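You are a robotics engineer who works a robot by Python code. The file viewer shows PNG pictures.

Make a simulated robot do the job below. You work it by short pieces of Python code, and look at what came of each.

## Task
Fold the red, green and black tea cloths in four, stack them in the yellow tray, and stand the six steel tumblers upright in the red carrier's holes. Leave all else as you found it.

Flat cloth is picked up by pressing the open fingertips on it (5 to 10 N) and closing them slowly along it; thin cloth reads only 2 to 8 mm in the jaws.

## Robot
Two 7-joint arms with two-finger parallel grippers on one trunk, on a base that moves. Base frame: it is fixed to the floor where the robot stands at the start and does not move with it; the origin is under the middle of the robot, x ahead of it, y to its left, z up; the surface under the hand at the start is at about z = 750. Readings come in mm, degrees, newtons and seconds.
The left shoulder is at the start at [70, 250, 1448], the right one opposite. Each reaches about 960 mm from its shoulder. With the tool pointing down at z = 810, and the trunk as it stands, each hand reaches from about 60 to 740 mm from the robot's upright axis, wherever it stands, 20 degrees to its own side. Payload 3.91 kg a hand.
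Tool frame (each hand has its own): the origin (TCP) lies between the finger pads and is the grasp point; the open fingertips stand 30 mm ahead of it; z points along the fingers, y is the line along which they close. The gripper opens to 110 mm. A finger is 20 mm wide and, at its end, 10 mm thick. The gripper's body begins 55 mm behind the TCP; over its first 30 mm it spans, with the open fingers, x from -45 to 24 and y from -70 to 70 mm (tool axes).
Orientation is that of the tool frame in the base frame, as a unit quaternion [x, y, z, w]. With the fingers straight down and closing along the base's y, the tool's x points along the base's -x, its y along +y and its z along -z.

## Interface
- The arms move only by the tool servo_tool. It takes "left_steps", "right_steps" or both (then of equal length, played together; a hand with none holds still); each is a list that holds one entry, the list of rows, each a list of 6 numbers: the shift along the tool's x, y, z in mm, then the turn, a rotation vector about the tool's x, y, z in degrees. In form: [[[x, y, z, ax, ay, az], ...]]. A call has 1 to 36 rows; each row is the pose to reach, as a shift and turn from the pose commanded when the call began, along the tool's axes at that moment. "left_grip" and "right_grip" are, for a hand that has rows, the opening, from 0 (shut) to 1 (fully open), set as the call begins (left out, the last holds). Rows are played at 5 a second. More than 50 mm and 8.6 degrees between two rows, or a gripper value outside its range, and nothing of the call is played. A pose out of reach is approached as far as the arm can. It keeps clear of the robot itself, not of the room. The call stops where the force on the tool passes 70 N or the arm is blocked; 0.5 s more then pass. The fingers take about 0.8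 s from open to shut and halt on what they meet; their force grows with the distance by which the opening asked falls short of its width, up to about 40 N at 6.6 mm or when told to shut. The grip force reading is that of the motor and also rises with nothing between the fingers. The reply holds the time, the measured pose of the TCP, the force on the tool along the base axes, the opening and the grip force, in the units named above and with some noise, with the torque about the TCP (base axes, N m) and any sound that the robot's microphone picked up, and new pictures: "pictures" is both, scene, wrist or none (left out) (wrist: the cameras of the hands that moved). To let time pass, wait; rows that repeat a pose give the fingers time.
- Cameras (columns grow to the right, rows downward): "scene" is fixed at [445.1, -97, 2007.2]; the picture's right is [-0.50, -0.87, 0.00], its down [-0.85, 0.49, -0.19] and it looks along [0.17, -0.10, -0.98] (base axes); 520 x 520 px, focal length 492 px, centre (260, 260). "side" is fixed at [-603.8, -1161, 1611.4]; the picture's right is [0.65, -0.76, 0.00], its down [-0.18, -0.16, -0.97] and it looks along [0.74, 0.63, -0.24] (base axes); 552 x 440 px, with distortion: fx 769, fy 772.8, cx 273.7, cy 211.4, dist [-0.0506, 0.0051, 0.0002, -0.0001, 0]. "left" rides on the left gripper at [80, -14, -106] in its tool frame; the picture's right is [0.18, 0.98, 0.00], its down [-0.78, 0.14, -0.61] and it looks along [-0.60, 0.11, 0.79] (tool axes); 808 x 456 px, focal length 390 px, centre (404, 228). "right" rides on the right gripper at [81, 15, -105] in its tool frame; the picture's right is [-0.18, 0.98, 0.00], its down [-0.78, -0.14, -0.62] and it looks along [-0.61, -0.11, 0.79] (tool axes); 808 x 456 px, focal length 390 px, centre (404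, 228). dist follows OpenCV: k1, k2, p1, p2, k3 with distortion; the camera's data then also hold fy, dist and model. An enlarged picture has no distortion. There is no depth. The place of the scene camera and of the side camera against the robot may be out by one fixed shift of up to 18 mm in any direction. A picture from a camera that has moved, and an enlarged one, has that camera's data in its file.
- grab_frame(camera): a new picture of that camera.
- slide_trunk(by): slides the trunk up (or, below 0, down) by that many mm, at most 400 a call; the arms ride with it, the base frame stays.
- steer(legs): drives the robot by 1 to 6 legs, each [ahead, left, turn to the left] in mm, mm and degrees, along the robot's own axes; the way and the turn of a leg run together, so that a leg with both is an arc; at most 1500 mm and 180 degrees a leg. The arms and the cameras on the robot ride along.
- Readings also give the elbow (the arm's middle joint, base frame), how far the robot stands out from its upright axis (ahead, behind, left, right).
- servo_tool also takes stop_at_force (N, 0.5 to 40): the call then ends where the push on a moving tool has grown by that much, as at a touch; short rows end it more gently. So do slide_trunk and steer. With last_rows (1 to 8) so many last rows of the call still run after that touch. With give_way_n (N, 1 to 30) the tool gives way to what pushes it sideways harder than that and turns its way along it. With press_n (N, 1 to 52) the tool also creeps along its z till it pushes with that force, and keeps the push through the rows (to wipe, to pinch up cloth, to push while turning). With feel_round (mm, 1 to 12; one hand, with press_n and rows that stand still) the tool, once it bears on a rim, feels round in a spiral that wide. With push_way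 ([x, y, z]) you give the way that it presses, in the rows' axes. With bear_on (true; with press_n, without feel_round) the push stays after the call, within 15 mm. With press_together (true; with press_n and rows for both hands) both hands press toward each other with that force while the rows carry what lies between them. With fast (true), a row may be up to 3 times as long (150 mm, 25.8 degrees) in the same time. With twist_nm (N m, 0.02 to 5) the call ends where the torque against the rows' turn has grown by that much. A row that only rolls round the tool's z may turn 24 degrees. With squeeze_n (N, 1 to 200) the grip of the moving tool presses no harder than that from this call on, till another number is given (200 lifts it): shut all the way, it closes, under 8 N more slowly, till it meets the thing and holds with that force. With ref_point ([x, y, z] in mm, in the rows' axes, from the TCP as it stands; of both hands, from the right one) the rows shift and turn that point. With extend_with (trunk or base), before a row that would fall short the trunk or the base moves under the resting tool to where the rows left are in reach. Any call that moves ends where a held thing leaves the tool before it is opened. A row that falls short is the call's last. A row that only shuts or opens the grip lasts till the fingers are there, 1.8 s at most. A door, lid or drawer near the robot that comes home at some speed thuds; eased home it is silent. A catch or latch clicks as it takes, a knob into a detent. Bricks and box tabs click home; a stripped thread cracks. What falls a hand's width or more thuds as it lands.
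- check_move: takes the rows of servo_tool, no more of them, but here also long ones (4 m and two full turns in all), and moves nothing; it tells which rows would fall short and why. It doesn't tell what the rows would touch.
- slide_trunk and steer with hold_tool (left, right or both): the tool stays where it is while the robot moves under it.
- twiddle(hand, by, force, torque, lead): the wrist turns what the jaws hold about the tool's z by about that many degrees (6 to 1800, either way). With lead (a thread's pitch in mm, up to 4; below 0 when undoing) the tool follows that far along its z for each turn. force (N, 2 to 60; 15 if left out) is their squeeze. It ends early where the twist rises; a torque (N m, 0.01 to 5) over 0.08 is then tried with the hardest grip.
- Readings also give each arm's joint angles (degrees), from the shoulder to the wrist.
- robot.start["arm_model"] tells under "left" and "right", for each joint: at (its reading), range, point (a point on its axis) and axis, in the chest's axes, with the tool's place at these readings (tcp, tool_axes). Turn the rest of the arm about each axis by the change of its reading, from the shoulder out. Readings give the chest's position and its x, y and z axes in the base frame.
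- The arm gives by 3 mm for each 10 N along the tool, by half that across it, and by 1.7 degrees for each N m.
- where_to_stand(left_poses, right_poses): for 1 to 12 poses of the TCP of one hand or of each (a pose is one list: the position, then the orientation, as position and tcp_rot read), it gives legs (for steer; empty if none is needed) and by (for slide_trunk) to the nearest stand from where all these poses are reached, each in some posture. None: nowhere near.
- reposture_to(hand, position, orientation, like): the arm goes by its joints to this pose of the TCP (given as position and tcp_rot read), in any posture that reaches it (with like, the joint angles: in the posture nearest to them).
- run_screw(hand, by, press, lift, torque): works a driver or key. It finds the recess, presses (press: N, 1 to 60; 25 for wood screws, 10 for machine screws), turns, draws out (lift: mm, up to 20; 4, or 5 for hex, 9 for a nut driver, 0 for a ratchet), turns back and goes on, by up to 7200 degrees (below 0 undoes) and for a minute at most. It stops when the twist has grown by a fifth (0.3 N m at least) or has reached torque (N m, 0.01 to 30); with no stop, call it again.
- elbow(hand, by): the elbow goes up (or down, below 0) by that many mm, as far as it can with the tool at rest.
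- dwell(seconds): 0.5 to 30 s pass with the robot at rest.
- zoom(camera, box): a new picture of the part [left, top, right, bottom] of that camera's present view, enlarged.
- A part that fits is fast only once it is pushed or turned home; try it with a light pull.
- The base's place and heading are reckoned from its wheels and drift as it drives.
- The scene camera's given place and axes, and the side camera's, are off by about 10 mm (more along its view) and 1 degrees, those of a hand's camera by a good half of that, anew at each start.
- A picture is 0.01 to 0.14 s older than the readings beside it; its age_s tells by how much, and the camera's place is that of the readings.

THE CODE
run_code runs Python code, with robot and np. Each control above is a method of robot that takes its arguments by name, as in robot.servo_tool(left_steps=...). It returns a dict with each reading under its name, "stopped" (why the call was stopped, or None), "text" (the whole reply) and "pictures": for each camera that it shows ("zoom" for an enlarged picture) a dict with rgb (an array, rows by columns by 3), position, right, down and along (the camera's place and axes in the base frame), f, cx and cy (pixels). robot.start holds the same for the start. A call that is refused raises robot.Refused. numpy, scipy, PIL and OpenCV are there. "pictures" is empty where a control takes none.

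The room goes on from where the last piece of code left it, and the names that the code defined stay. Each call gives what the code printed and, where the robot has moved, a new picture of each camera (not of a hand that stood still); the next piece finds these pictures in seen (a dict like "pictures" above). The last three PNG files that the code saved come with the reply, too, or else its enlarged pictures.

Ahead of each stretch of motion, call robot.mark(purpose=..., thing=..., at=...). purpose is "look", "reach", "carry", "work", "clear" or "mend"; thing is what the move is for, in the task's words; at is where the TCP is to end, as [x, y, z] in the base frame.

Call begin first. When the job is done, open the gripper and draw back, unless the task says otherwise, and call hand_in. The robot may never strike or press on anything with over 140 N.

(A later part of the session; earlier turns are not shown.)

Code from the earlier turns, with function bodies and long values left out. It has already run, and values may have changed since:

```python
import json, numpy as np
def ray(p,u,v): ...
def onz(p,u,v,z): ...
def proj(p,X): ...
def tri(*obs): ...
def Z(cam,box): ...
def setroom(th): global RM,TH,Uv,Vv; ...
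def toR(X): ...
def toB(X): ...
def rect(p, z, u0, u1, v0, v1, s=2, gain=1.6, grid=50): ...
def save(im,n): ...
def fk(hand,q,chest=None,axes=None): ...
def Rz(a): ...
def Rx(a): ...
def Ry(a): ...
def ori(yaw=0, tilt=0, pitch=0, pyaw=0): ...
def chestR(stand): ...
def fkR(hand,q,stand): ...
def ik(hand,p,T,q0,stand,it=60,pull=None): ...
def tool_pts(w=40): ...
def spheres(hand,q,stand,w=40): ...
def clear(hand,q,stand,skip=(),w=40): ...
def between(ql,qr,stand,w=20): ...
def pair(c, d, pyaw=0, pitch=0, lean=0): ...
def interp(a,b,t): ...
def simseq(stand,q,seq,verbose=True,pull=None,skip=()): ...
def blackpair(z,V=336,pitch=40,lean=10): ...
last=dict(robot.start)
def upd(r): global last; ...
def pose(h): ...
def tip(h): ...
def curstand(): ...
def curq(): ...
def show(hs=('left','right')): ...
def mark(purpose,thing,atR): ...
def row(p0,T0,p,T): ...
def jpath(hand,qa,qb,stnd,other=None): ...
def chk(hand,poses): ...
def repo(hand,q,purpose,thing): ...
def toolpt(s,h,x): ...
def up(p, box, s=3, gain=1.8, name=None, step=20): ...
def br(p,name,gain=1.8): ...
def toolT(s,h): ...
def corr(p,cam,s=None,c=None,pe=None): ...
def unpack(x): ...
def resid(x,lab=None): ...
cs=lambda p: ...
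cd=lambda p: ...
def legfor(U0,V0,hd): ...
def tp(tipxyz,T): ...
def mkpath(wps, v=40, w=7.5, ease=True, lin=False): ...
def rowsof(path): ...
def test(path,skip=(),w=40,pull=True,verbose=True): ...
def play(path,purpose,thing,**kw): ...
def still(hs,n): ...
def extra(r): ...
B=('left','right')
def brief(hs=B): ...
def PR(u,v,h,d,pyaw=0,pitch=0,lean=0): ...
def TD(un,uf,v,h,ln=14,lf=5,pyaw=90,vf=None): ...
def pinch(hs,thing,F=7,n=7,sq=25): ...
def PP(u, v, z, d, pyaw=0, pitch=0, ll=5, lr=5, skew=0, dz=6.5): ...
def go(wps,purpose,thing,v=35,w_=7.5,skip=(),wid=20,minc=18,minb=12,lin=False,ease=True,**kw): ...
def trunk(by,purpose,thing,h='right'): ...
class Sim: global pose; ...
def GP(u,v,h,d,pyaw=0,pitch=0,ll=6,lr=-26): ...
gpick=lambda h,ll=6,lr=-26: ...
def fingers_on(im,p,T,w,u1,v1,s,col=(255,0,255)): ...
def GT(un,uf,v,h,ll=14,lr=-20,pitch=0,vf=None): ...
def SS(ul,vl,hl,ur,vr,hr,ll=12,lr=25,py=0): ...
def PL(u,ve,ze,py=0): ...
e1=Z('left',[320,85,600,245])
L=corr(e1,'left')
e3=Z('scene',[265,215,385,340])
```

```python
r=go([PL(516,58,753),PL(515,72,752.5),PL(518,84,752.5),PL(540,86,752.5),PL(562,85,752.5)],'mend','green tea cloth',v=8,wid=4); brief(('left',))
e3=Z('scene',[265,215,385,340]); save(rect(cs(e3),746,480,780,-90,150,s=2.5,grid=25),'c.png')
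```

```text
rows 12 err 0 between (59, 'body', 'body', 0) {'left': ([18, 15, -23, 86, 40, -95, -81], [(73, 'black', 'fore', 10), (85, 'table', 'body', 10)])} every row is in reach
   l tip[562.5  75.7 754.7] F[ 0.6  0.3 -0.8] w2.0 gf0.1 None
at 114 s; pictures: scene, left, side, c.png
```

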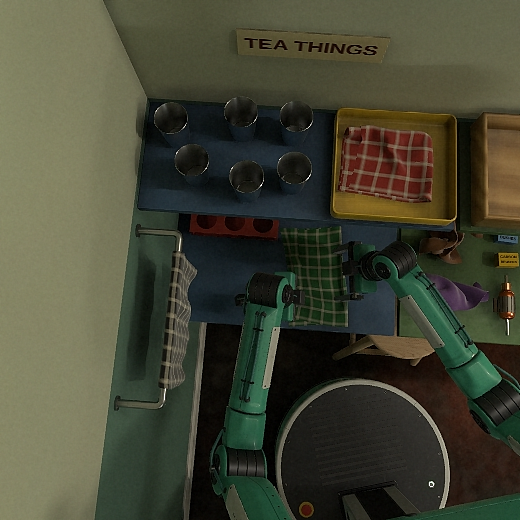

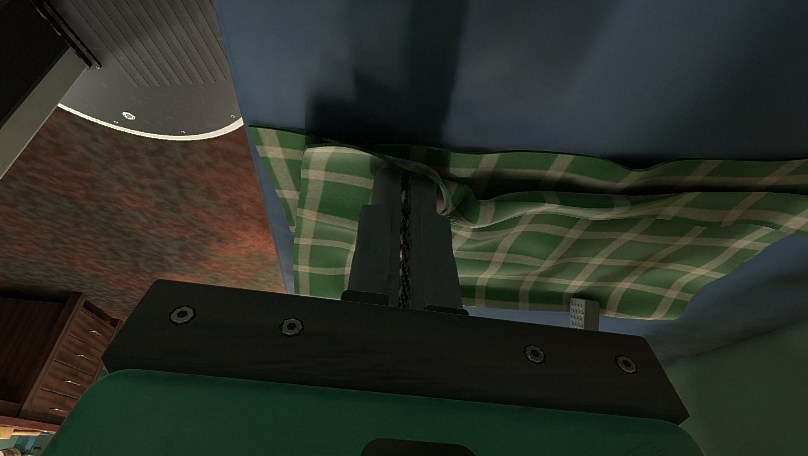

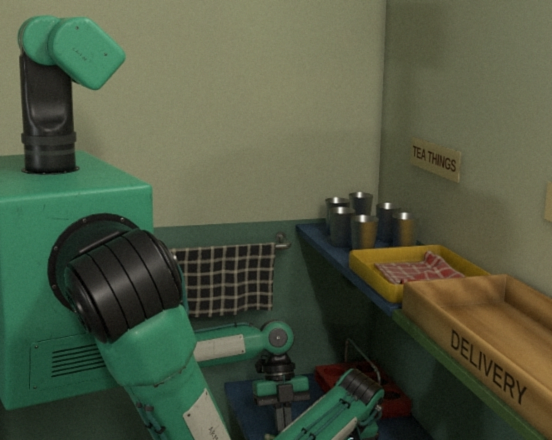

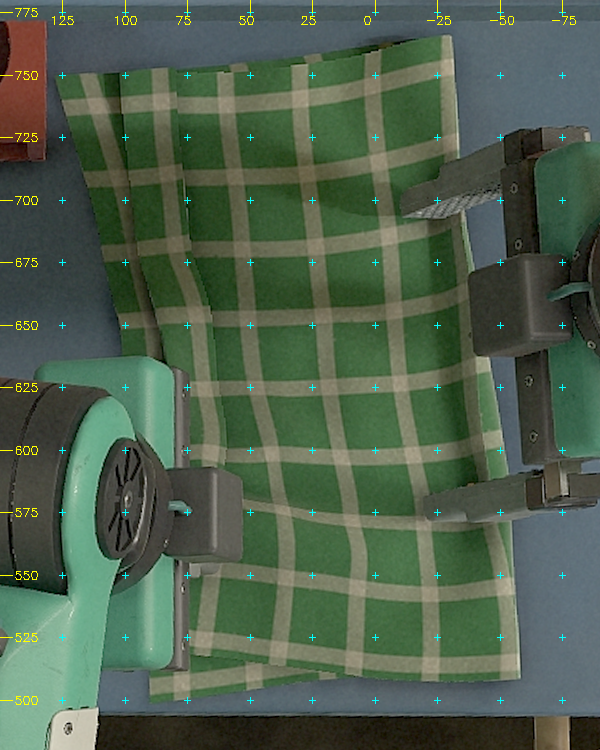

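```python
e1=Z('left',[280,110,600,290]); br(e1,'a.png',1.9); br(Z('right',[300,130,760,330]),'b.png',2.4)
```

```text
at 114 s; pictures: a.png, b.png
```

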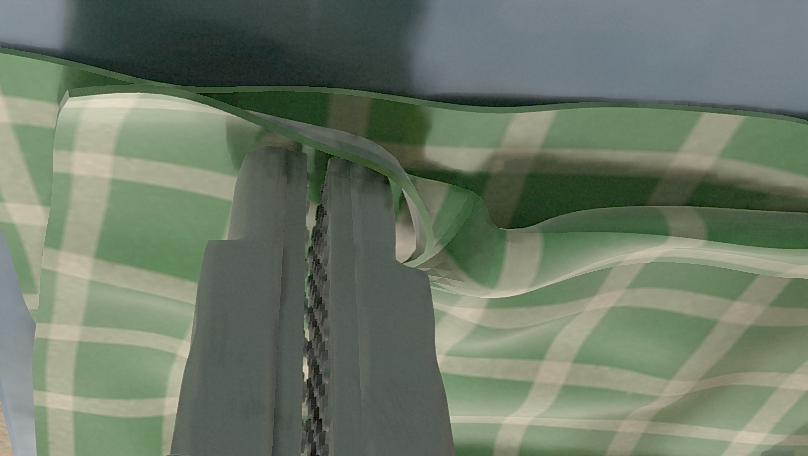

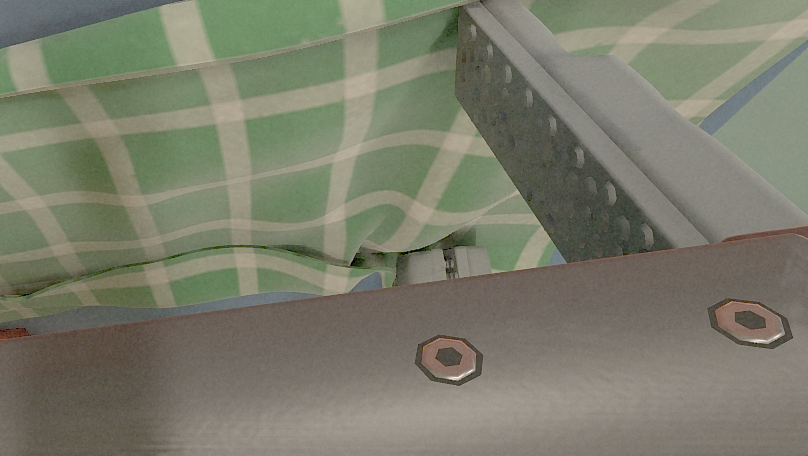

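```python
r=go([PL(548,88,752.5),PL(546,100,752.5),PL(546,114,753.5),PL(556,116,768),PL(580,100,782)],'mend','green tea cloth',v=10,wid=4); brief(('left',))
e3=Z('scene',[265,215,385,340]); save(rect(cs(e3),746,480,780,-90,150,s=2.5,grid=25),'c.png')
e1=Z('left',[200,120,660,330]); br(e1,'a.png',1.9)
```

```text
rows 11 err 0 between (87, 'body', 'body', 0) {'left': ([21, 15, -22, 86, 42, -98, -81], [(52, 'black', 'fore', 6), (102, 'table', 'body', 6)])} every row is in reach
   l tip[580.2  91.  785.3] F[ 0.8  0.3 -0.9] w2.0 gf0.2 None
at 116 s; pictures: scene, left, side, c.png, a.png
```

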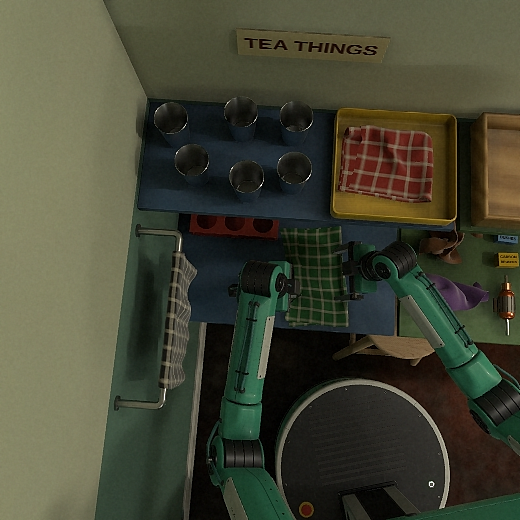

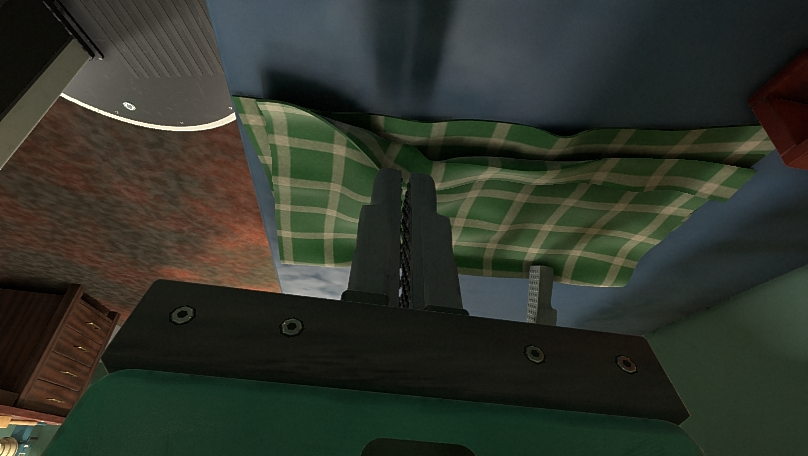

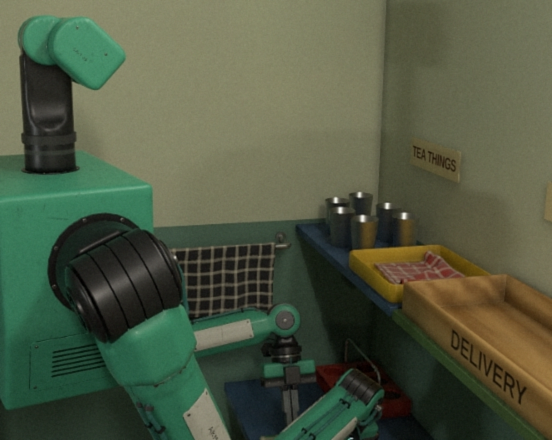

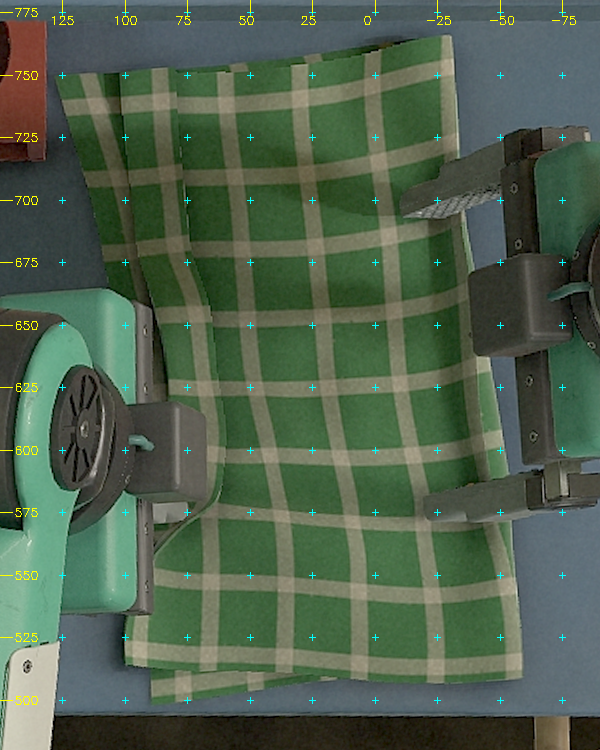

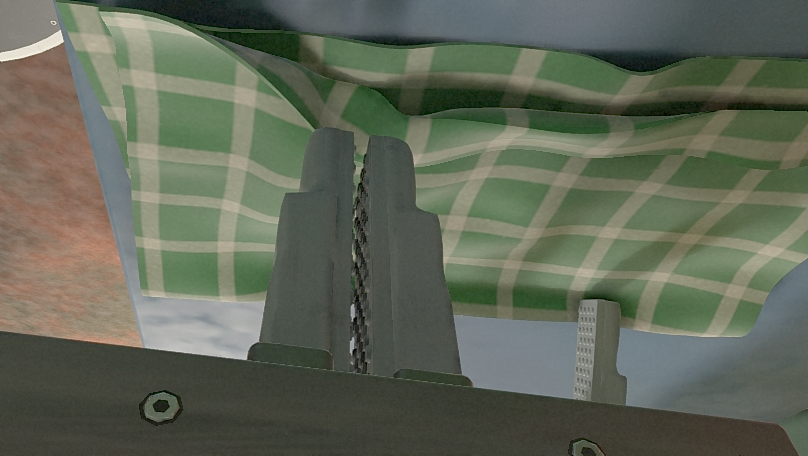

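```python
def PQ(u,v,z): return {'left':tp((u,v,z),ori(-90,10,0,-35))}
r=go([PQ(552,64,778),PQ(544,63,762),PQ(546,64,754.2)],'mend','green tea cloth',v=16,wid=4)
if r: r=go([PQ(565,70,754.2),PQ(600,72,754.2),PQ(640,76,754.2)],'mend','green tea cloth',v=9,wid=4); brief(('left',))
e3=Z('scene',[265,215,385,340]); save(rect(cs(e3),746,480,780,-90,150,s=2.5,grid=25),'c.png')
e1=Z('left',[150,60,660,350]); br(e1,'a.png',1.9)
```

```text
rows 8 err 0 between (31, 'body', 'body', 7) {'left': ([23, 18, -38, 87, 38, -98, -104], [(63, 'black', 'fore', 0), (94, 'shelf', 'fore', 0)])} every row is in reach
rows 12 err 0 between (31, 'body', 'body', 0) {'left': ([35, 11, -38, 67, 38, -94, -111], [(58, 'handle', 'cam', 11), (63, 'black', 'upper', 11)])} every row is in reach
   l tip[639.8  75.4 754.9] F[-0.2 -0.6  0.1] w2.0 gf0.0 None
at 121 s; pictures: scene, left, side, c.png, a.png
```

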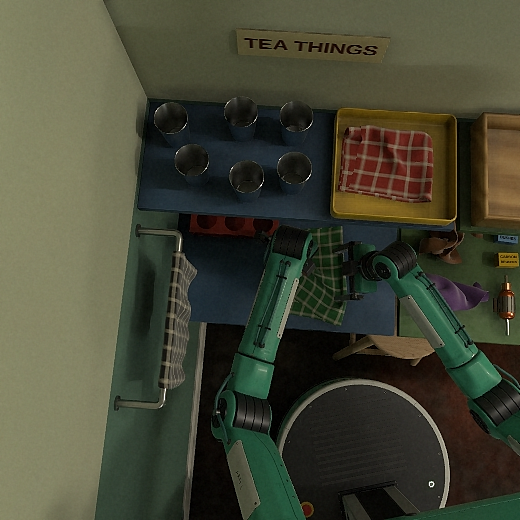

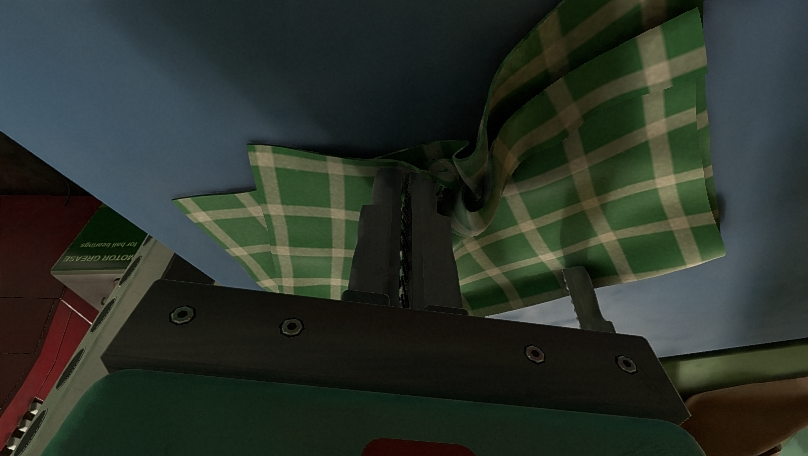

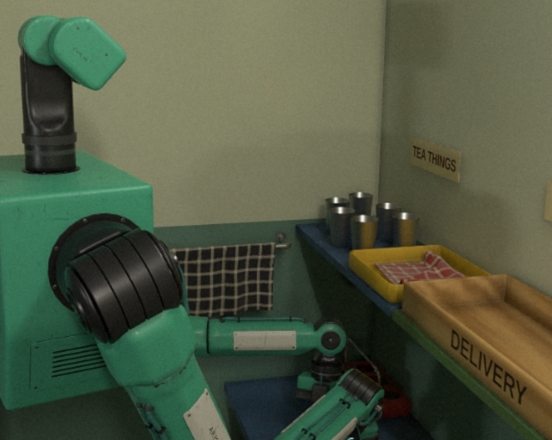

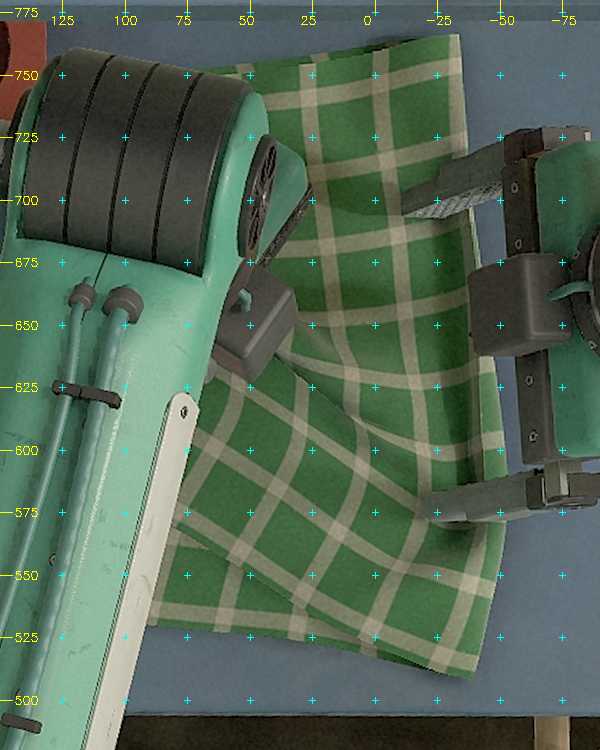

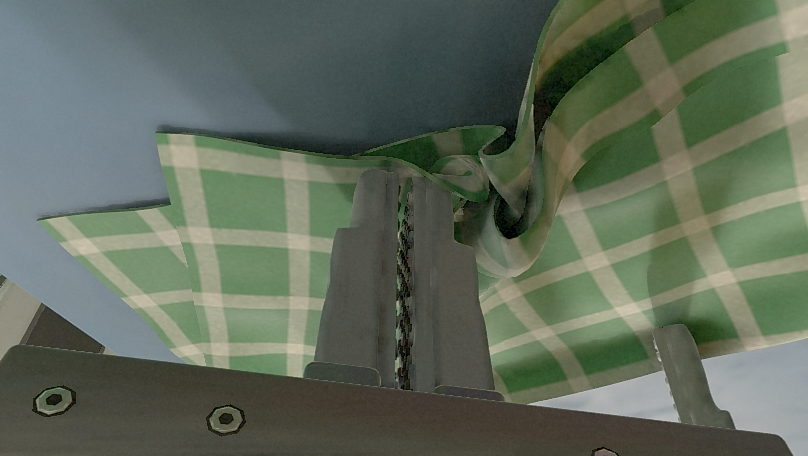

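```python
r=go([PQ(600,72,754.2),PQ(565,70,754.2),PQ(548,66,755),PQ(540,58,775),PQ(535,40,800)],'mend','green tea cloth',v=16,wid=4); brief()
e3=Z('scene',[265,215,385,340]); save(rect(cs(e3),746,480,780,-90,150,s=2.5,grid=25),'c.png')
```

```text
rows 11 err 0 between (26, 'body', 'body', 10) {'left': ([24, 18, -38, 95, 39, -104, -99], [(61, 'black', 'fore', 1), (77, 'carrier', 'cam', 1)])} every row is in reach
   l tip[534.2  40.9 798.8] F[ 0.4 -0.1 -0.6] w2.0 gf0.0 | r tip[630.9 -24.8 745.3] F[0.2 1.2 4.8] w110.2 gf0.0 None
at 124 s; pictures: scene, left, side, c.png
```

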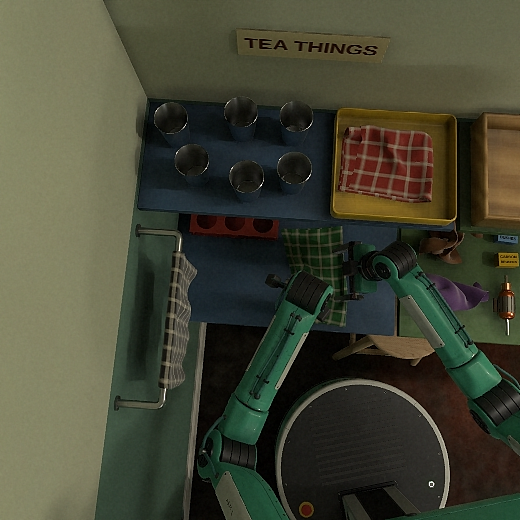

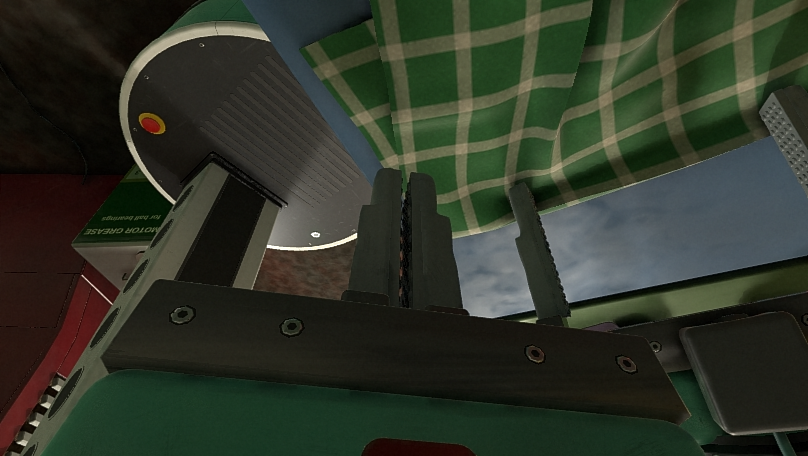

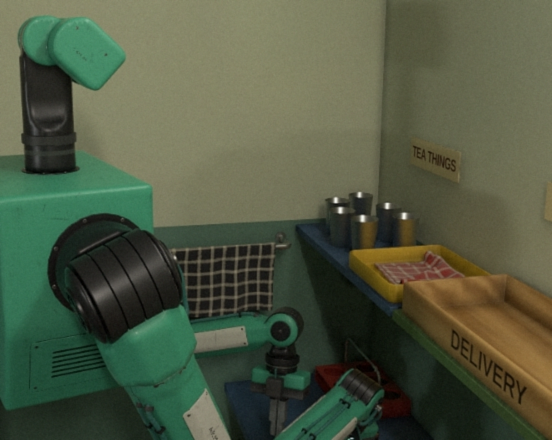

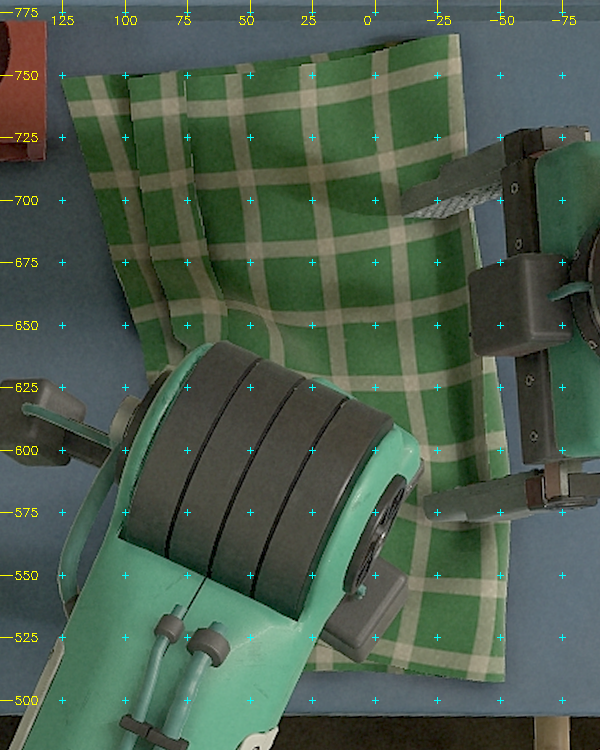

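```python
W=[{'left':tp((525,30,800),ori(-90,10,0,-20)),'right':tp((634,-30,772),ori(90,22,0,8))},
   {'left':tp((515,-5,795),ori(-90,9,0,35)),'right':tp((700,-45,785),ori(90,6,0,50))},GT(527,750,-43,26,8,-8,0,-32)]
r=go(W[:1],'mend','green tea cloth',v=14,wid=60)
if r: r=go(W[1:],'mend','green tea cloth',v=30,wid=50,left_grip=0.38,right_grip=0.38); show()
L=corr(seen['left'],'left'); Rr=corr(seen['right'],'right')
ia=rect(L,752,480,620,-90,40,s=4,gain=1.8,grid=20); ib=rect(Rr,744,660,800,-90,40,s=4,gain=2.4,grid=20)
fingers_on(ia,*pose('left'),42,620,40,4); fingers_on(ib,*pose('right'),42,800,40,4); save(np.hstack([ia,ib]),'a.png')
```

```text
rows 2 err 0 between (21, 'body', 'body', 1) {'left': ([19, 16, -35, 98, 35, -104, -85], [(88, 'black', 'fore', 0), (104, 'shelf', 'fore', 0)]), 'right': ([21, -4, -25, 78, 24, -88, -57], [(81, 'shelf', 'fore', 1), (94, 'shelfR', 'fore', 1)])} every row is in reach
rows 16 err 0 between (26, 'body', 'body', 0) {'left': ([1, -12, -20, 101, -12, -98, 3], [(106, 'black', 'fore', 0), (114, 'shelf', 'fore', 0)]), 'right': ([46, -2, -51, 51, 27, -81, -126], [(44, 'back', 'cam', 14), (54, 'shelf', 'fore', 14)])} every row is in reach
t 128.7 stopped None stand [  84.8 -200.2   14.8 1297.9]
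  left tip [526.4 -43.4 774.6] z [0.13, -0.0, -0.99] F [ 0.1  0.3 -0.2] w 42.2 gf 0.1 q [  2  -9 -23 101  -9 -99   6] el [136.  -3. 906.] [(114, 'table', 'body'), (158, 'shelf', 'fore')]
  right tip [749.3 -32.9 767.5] z [0.14, 0.0, -0.99] F [-0.1  0.2  0. ] w 42.2 gf 0.0 q [  46   -1  -52   52   27  -81 -125] el [ 491. -326. 1029.] [(45, 'back', 'cam'), (52, 'shelf', 'fore')]
at 129 s; pictures: scene, right, left, side, a.png
```

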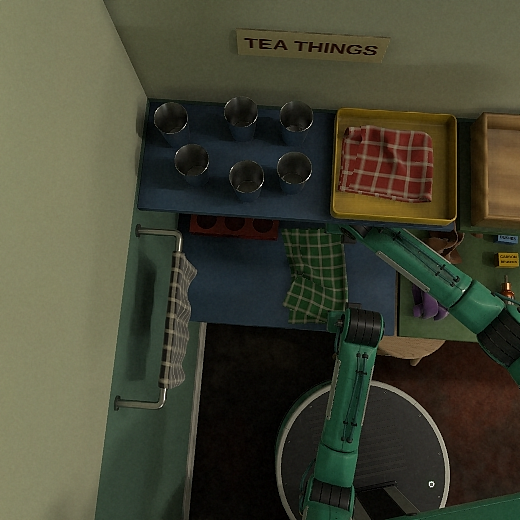

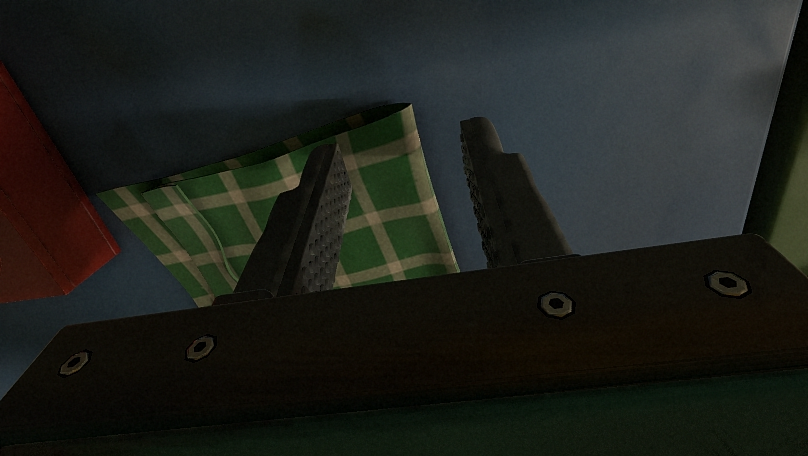

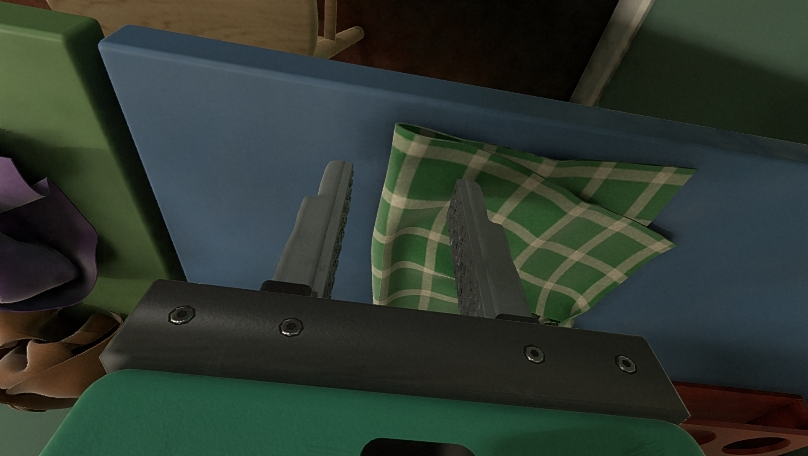

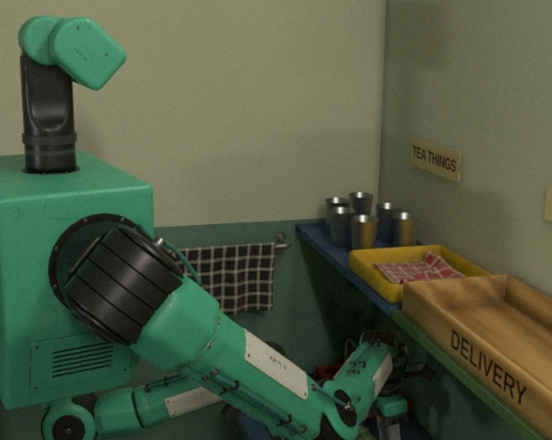

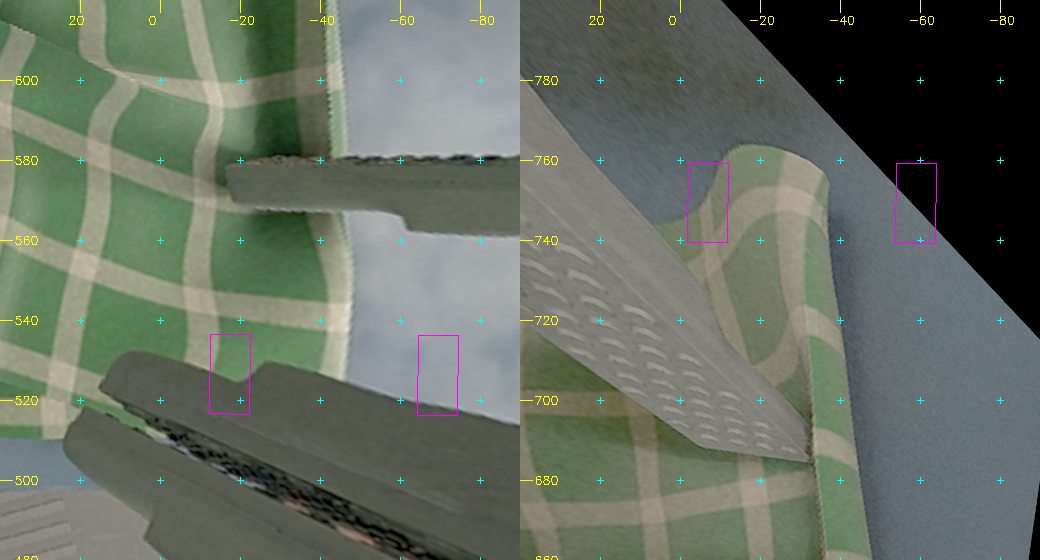

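```python
def G(c): return corr(robot.grab_frame(camera=c)['pictures'][c],c)
L=corr(seen['left'],'left'); Rr=corr(seen['right'],'right')
ia=rect(L,753,480,620,-90,40,s=4,gain=1.8,grid=20); ib=rect(Rr,745,660,800,-90,40,s=4,gain=2.4,grid=20)
fingers_on(ia,*pose('left'),42,620,40,4); fingers_on(ib,*pose('right'),42,800,40,4); save(np.hstack([ia,ib]),'a.png')
br(Z('left',[360,100,560,213]),'b.png',1.8); br(Z('right',[270,80,470,193]),'c.png',2.4)
```

```text
at 129 s; pictures: a.png, b.png, c.png
```

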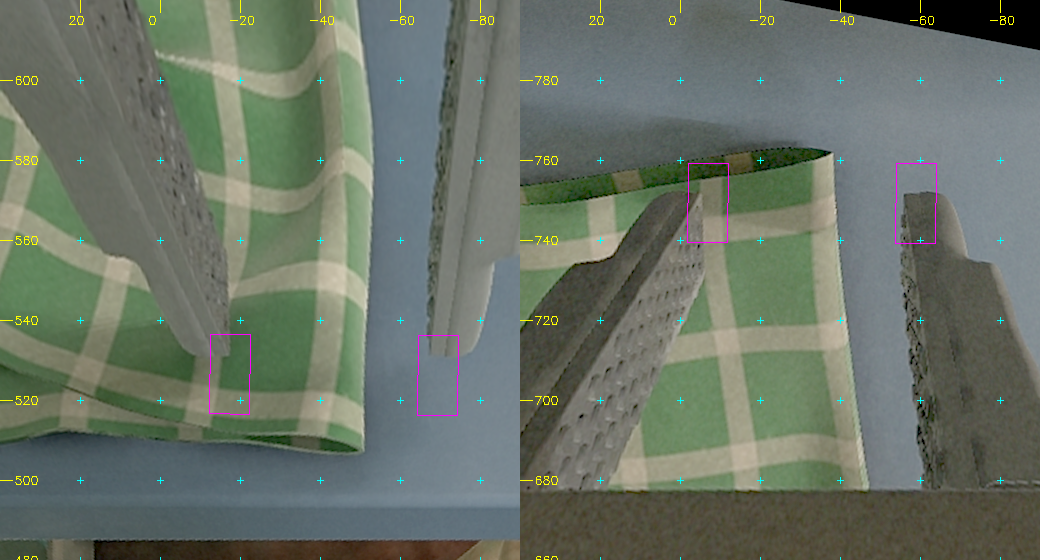

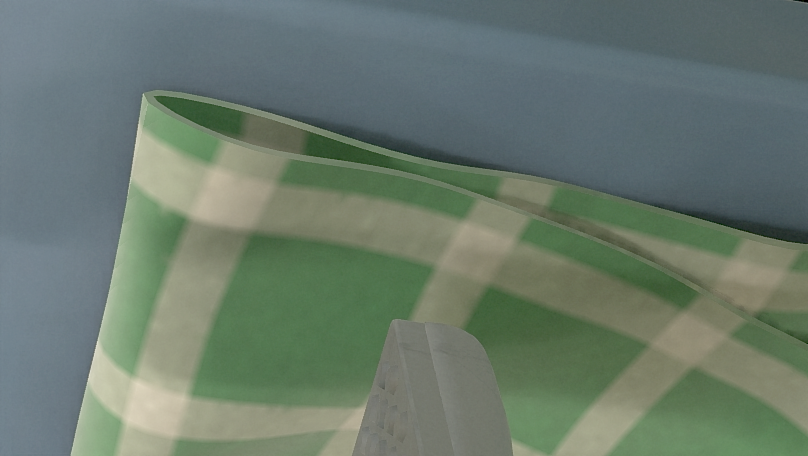

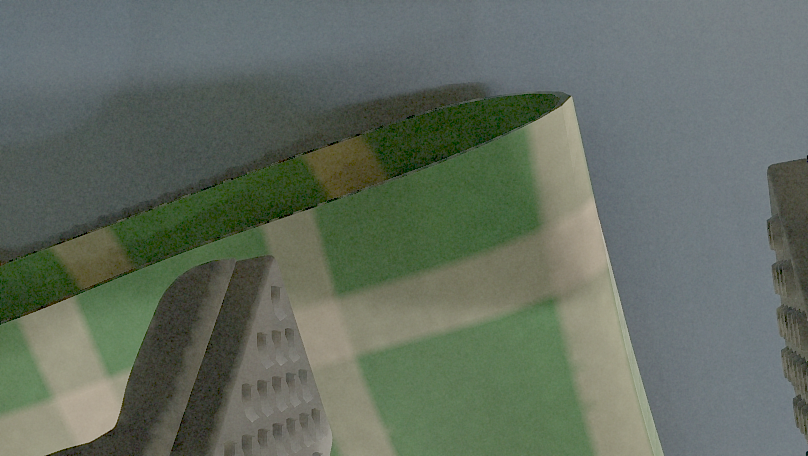

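```python
r=go([GT(530,746,-43,8,8,-8,1,-31)],'mend','green tea cloth',v=12,wid=42); 
pinch(B,'green tea cloth',F=7,sq=200)
br(Z('left',[320,100,520,213]),'b.png',1.8); br(Z('right',[290,70,490,183]),'c.png',2.4)
```

```text
rows 2 err 0 between (68, 'fore', 'fore', 1) {'left': ([2, -9, -23, 98, -10, -96, 7], [(92, 'table', 'body', 1), (167, 'shelf', 'fore', 1)]), 'right': ([45, -2, -52, 50, 27, -78, -126], [(46, 'back', 'cam', 0), (62, 'shelf', 'fore', 0)])} every row is in reach
   l tip[531.  -42.6 751.7] F[-1.4  0.   6.5] w42.2 gf0.0 | r tip[746.8 -29.9 740.3] F[-1.7 -1.2  7.1] w41.8 gf0.0 None
   l tip[531.4 -42.6 752.2] F[0.3 1.8 6.7] w2.7 gf39.9 | r tip[747.3 -28.5 741. ] F[0.4 1.1 7.3] w2.7 gf40.1 None
at 133 s; pictures: scene, right, left, side, b.png, c.png
```

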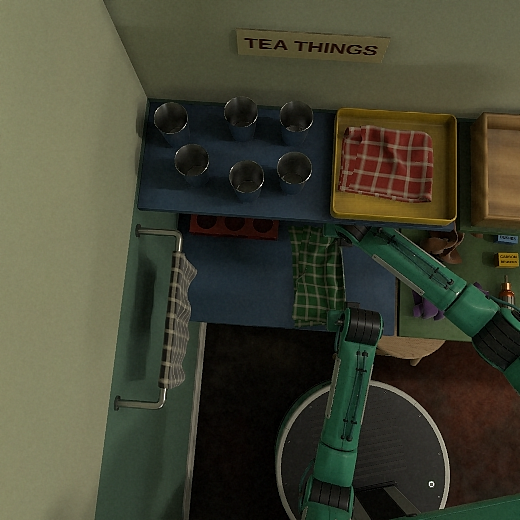

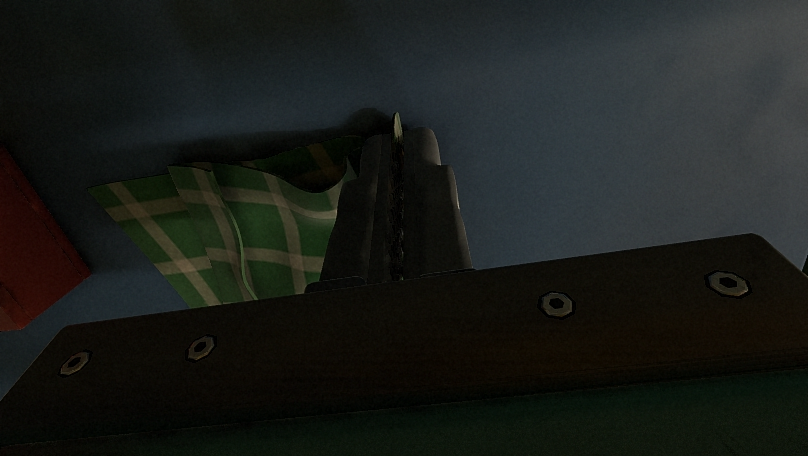

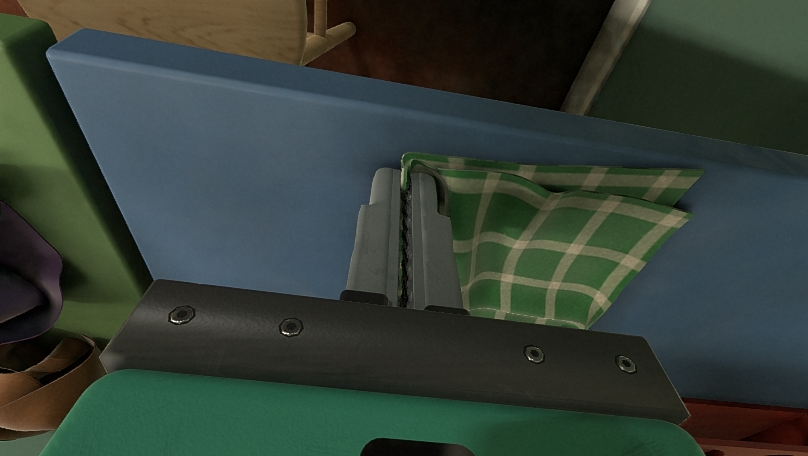

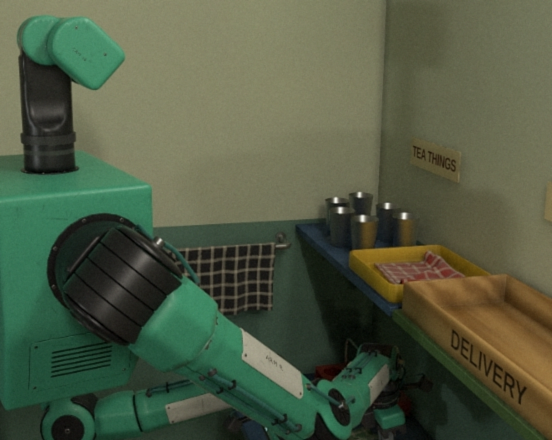

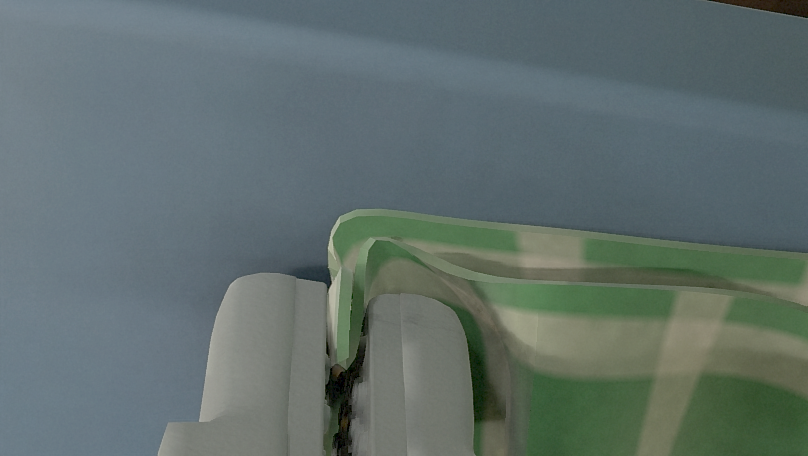

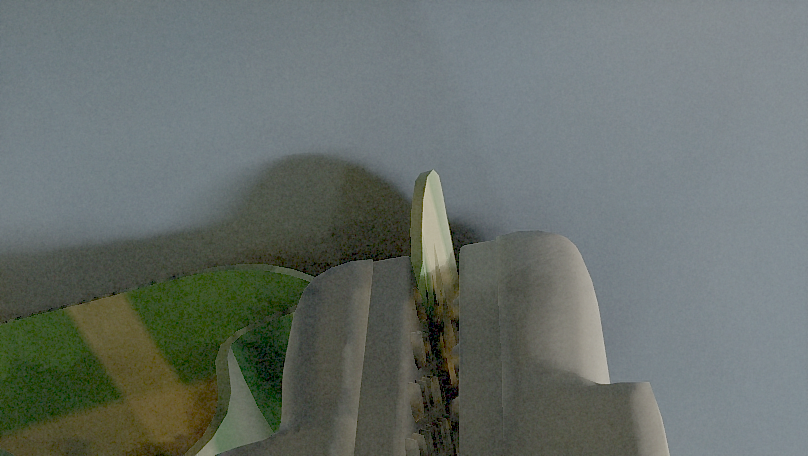

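```python
dg=np.linalg.norm((tip('left')-tip('right'))[:2]); print(dg)
s=Sim()
Wa=[GP(630,-36,30,dg,90,0,8,-8),GP(595,-40,75,dg,70,0,7,-7)]
Wb=[GP(530,-40,160,dg,35,8,5,-4),GP(455,-35,160,dg,0,10,3,-2),GP(440,-35,110,dg,0,4,3,-2)]
s.go('a',Wa); s.trunk(62); s.go('b',Wb)
r=go(Wa,'mend','green tea cloth',v=20,wid=4)
if r: trunk(62,'mend','green tea cloth'); r=go(Wb,'mend','green tea cloth',v=24,wid=4); show()
```

```text
216.2979287331863
a rows 5 err 0 between (74, 'fore', 'fore', 0) lim (6, 'l', 6, 4)
     l [   3   -1  -23  112    1 -109  -12] el [129.  53. 900.] [(107, 'table', 'body', 0), (164, 'shelf', 'fore', 0)]
     r [  39    5  -47   75   24  -97 -103] el [ 470. -376.  996.] [(20, 'shelf', 'fore', 4), (40, 'trayF', 'fore', 4)]
trunk 1360 (-42, 'shelf', 'fore', 'right') [array([493.,  -3., 886.]), array([697., -77., 879.])]
b rows 12 err 0 between (116, 'body', 'fore', 0) lim (2, 'r', 2, 10)
     l [   6   26  -33  116   27 -100  -64] el [ 94. 233. 999.] [(97, 'lwall', 'upper', 9), (112, 'rail', 'fore', 9)]
     r [ -15  -21  -22  113  -29 -102  -65] el [ 101. -300.  996.] [(-36, 'shelf', 'fore', 0), (-20, 'trayF', 'fore', 0)]
rows 7 err 0 between (69, 'fore', 'fore', 0) {'left': ([3, -1, -23, 112, 1, -109, -11], [(96, 'table', 'body', 0), (167, 'shelf', 'fore', 0)]), 'right': ([39, 5, -47, 75, 24, -97, -103], [(20, 'shelf', 'fore', 6), (40, 'trayF', 'fore', 6)])} every row is in reach
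STOPPED the arm was blocked (right hand on something outside, ahead, 1.12 m up); the commanded pose is now the measured one
rows 15 err 0 between (109, 'body', 'fore', 0) {'left': ([6, 26, -32, 118, 27, -102, -64], [(96, 'lwall', 'upper', 11), (112, 'rail', 'fore', 11)]), 'right': ([-9, -9, -30, 115, -18, -109, -52], [(-21, 'shelf', 'fore', 0), (0, 'trayF', 'fore', 0)])} every row is in reach
NOT PLAYED
t 136.6 stopped the arm was blocked (right hand on something outside, ahead, 1.12 m up); the commanded pose is now the measured one stand [  87.4 -198.9   14.9 1345.8]
  left tip [494.1  -1.8 876.9] z [0.11, -0.04, -0.99] F [ 0.8  0.2 -0.4] w 2.7 gf 39.7 q [   3   -1  -23  113    2 -110  -11] el [129.  53. 948.] [(154, 'shelf', 'body'), (165, 'trayF', 'fore')]
  right tip [689.1 -85.1 853.6] z [0.09, -0.06, -0.99] F [ 0.2  0.4 -0.3] w 2.7 gf 40.3 q [  38    6  -48   76   24  -99 -102] el [ 465. -384. 1038.] [(-22, 'shelf', 'fore'), (-1, 'trayF', 'fore')]
at 137 s; hardest press of base, trunk or arm so far: 76 N; pictures: scene, right, left, side
```

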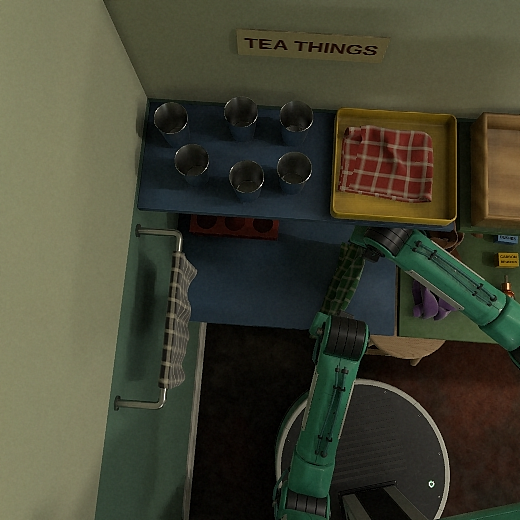

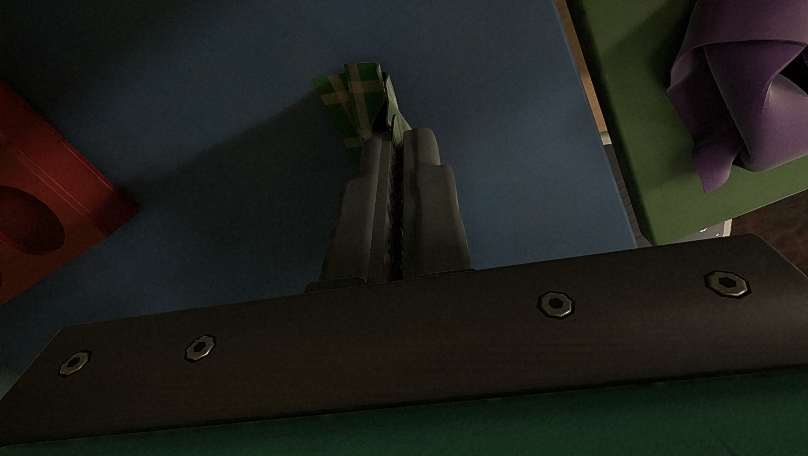

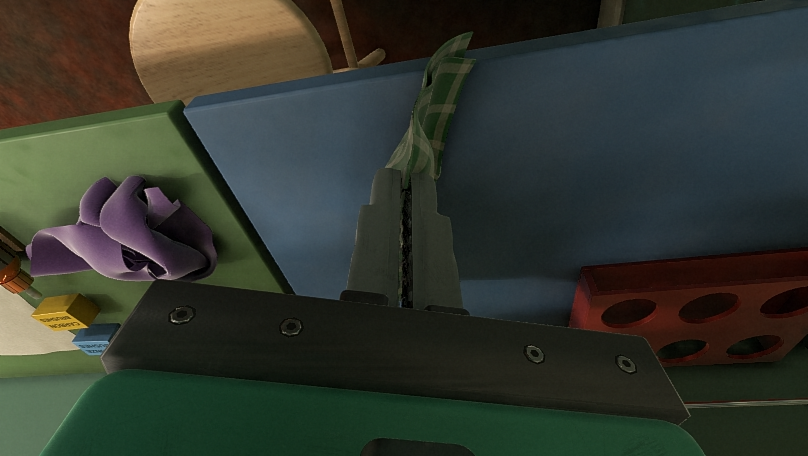

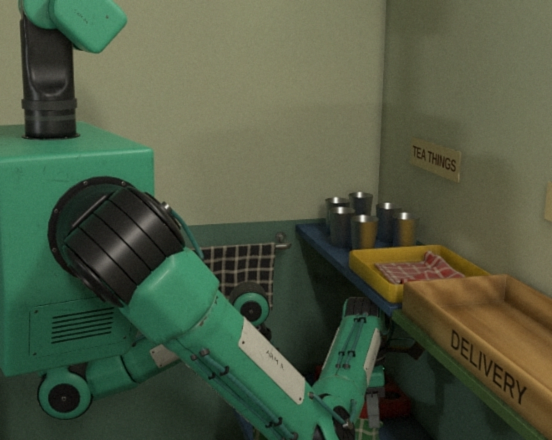

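```python
def trunk(by,purpose,thing,h='right',minc=20,skip=()):
    st_=curstand(); q=curq(); w=[]
    for t in np.linspace(0,1,int(abs(by)/10)+2)[1:]:
        w+=[clear(hh,q[hh],st_[:3]+(st_[3]+by*t,),skip,last[hh+'_width'])[0]+(hh,) for hh in B]
    low=min(tip(hh)[2] for hh in B)+by
    print('trunk',by,min(w))
    if min(w)[0]<minc or low<765: print('TRUNK NOT MOVED'); return None
    mark(purpose,thing,pose(h)[0]+[0,0,by]); r=upd(robot.slide_trunk(by=by))
    if r['stopped']: print('STOPPED',r['stopped']); return None
    return r
Wc=[{'left':tp((494,-2,862),pose('left')[1]),'right':tp((683,-88,828),pose('right')[1])}]
r=go(Wc,'mend','green tea cloth',v=14,wid=4,minc=-15); brief()
r=go([GP(555,-40,95,dg,52,5,6,-6),GP(520,-40,155,dg,30,10,5,-3),GP(455,-35,162,dg,0,10,3,0),GP(440,-35,115,dg,0,4,3,0)],'mend','green tea cloth',v=24,wid=4,minc=3); show()
```

```text
rows 2 err 0 between (98, 'body', 'fore', 1) {'left': ([2, -1, -23, 111, 2, -108, -11], [(156, 'shelf', 'fore', 0), (165, 'trayF', 'fore', 0)]), 'right': ([36, 6, -48, 74, 23, -95, -103], [(-4, 'shelf', 'fore', 0), (17, 'trayF', 'fore', 0)])} every row is in reach
   the right wrist leant on something, up to 14 N : 
   hardest press of base, trunk or arm so far : 76 N
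   stops so far : 1
   l tip[493.5  -2.1 861.3] F[ 0.3  0.2 -0.2] w2.7 gf40.3 | r tip[683.3 -87.7 829.9] F[ 0.3 -0.2 -0.2] w2.7 gf40.0 None
rows 15 err 0 between (109, 'body', 'fore', 0) {'left': ([7, 26, -32, 118, 28, -103, -63], [(96, 'lwall', 'upper', 12), (111, 'black', 'fore', 12)]), 'right': ([-9, -9, -29, 116, -16, -109, -53], [(9, 'shelf', 'fore', 0), (31, 'trayF', 'fore', 0)])} every row is in reach
   hardest press of base, trunk or arm so far : 76 N
   stops so far : 1
t 142.3 stopped None stand [  82.9 -199.5   14.8 1345.7]
  left tip [439.8  72.8 864.3] z [0.07, -0.05, -1.0] F [ 0.4  0.1 -0.3] w 2.4 gf 39.3 q [   7   26  -32  119   28 -103  -63] el [ 99. 237. 988.] [(97, 'lwall', 'upper'), (111, 'black', 'cam')]
  right tip [ 439.3 -142.2  857.4] z [0.07, -0.0, -1.0] F [0.  0.5 0. ] w 2.7 gf 40.0 q [  -2    1  -38  116   -4 -112  -39] el [ 211. -418.  946.] [(201, 'shelf', 'body'), (201, 'shelfR', 'body')]
at 143 s; hardest press of base, trunk or arm so far: 76 N; pictures: scene, right, left, side
```

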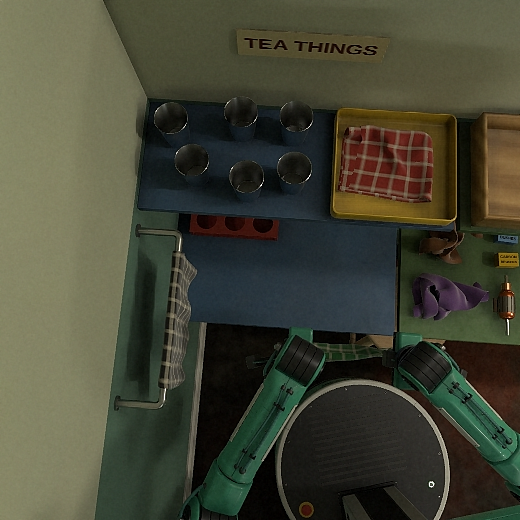

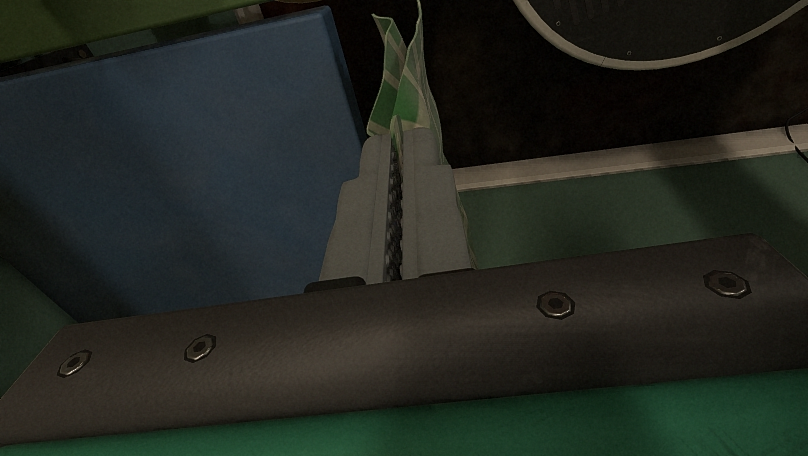

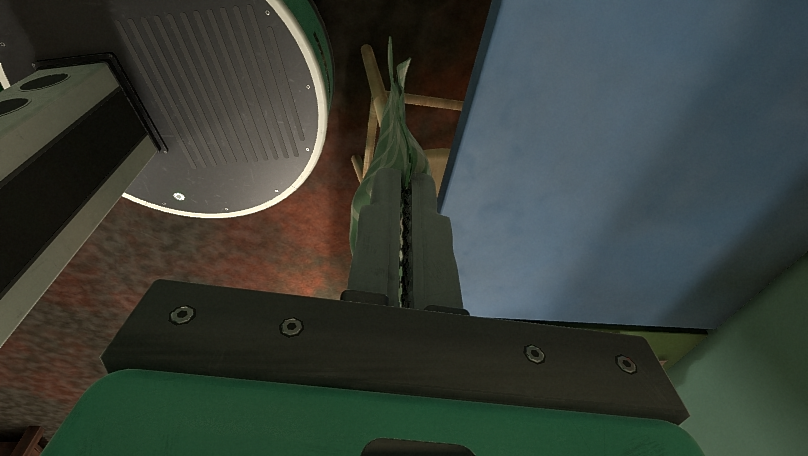

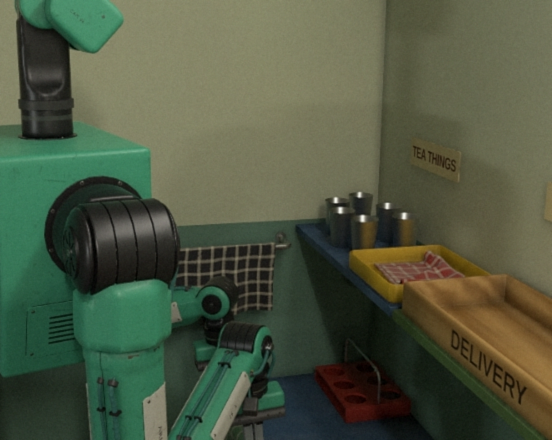

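```python
br(Z('right',[300,0,530,150]),'a.png',2.4)
r=go([GP(443,-33,72,dg+1,0,2,2,0),GP(500,-30,30,dg+2,0,0,0,0),GP(570,-28,18,dg+2,0,0,0,0),GP(645,-28,11,dg+2,0,0,0,0)],'work','green tea cloth',v=20,wid=4); show()
```

```text
rows 15 err 0 between (128, 'body', 'body', 6) {'left': ([31, 9, -38, 65, 25, -87, -76], [(72, 'carrier', 'finger', 14), (78, 'shelf', 'fore', 14)]), 'right': ([20, 0, -26, 74, 8, -92, -50], [(84, 'shelf', 'fore', 14), (87, 'shelfR', 'fore', 14)])} every row is in reach
   hardest press of base, trunk or arm so far : 76 N
   stops so far : 1
t 146.9 stopped None stand [  85.1 -199.7   14.8 1345.2]
  left tip [644.7  82.1 758.3] z [-0.0, 0.01, -1.0] F [ 0.3 -0.3  0.2] w 2.4 gf 40.3 q [ 31   9 -38  66  25 -88 -75] el [ 284.  166. 1015.] [(57, 'carrier', 'finger'), (76, 'shelf', 'fore')]
  right tip [ 645.5 -137.   753.4] z [0.0, 0.0, -1.0] F [-0.1  0.2  0.1] w 2.7 gf 40.2 q [ 20   0 -26  75   8 -93 -50] el [ 357. -375.  975.] [(81, 'shelf', 'fore'), (84, 'shelfR', 'fore')]
at 147 s; hardest press of base, trunk or arm so far: 76 N; pictures: scene, right, left, side, a.png
```

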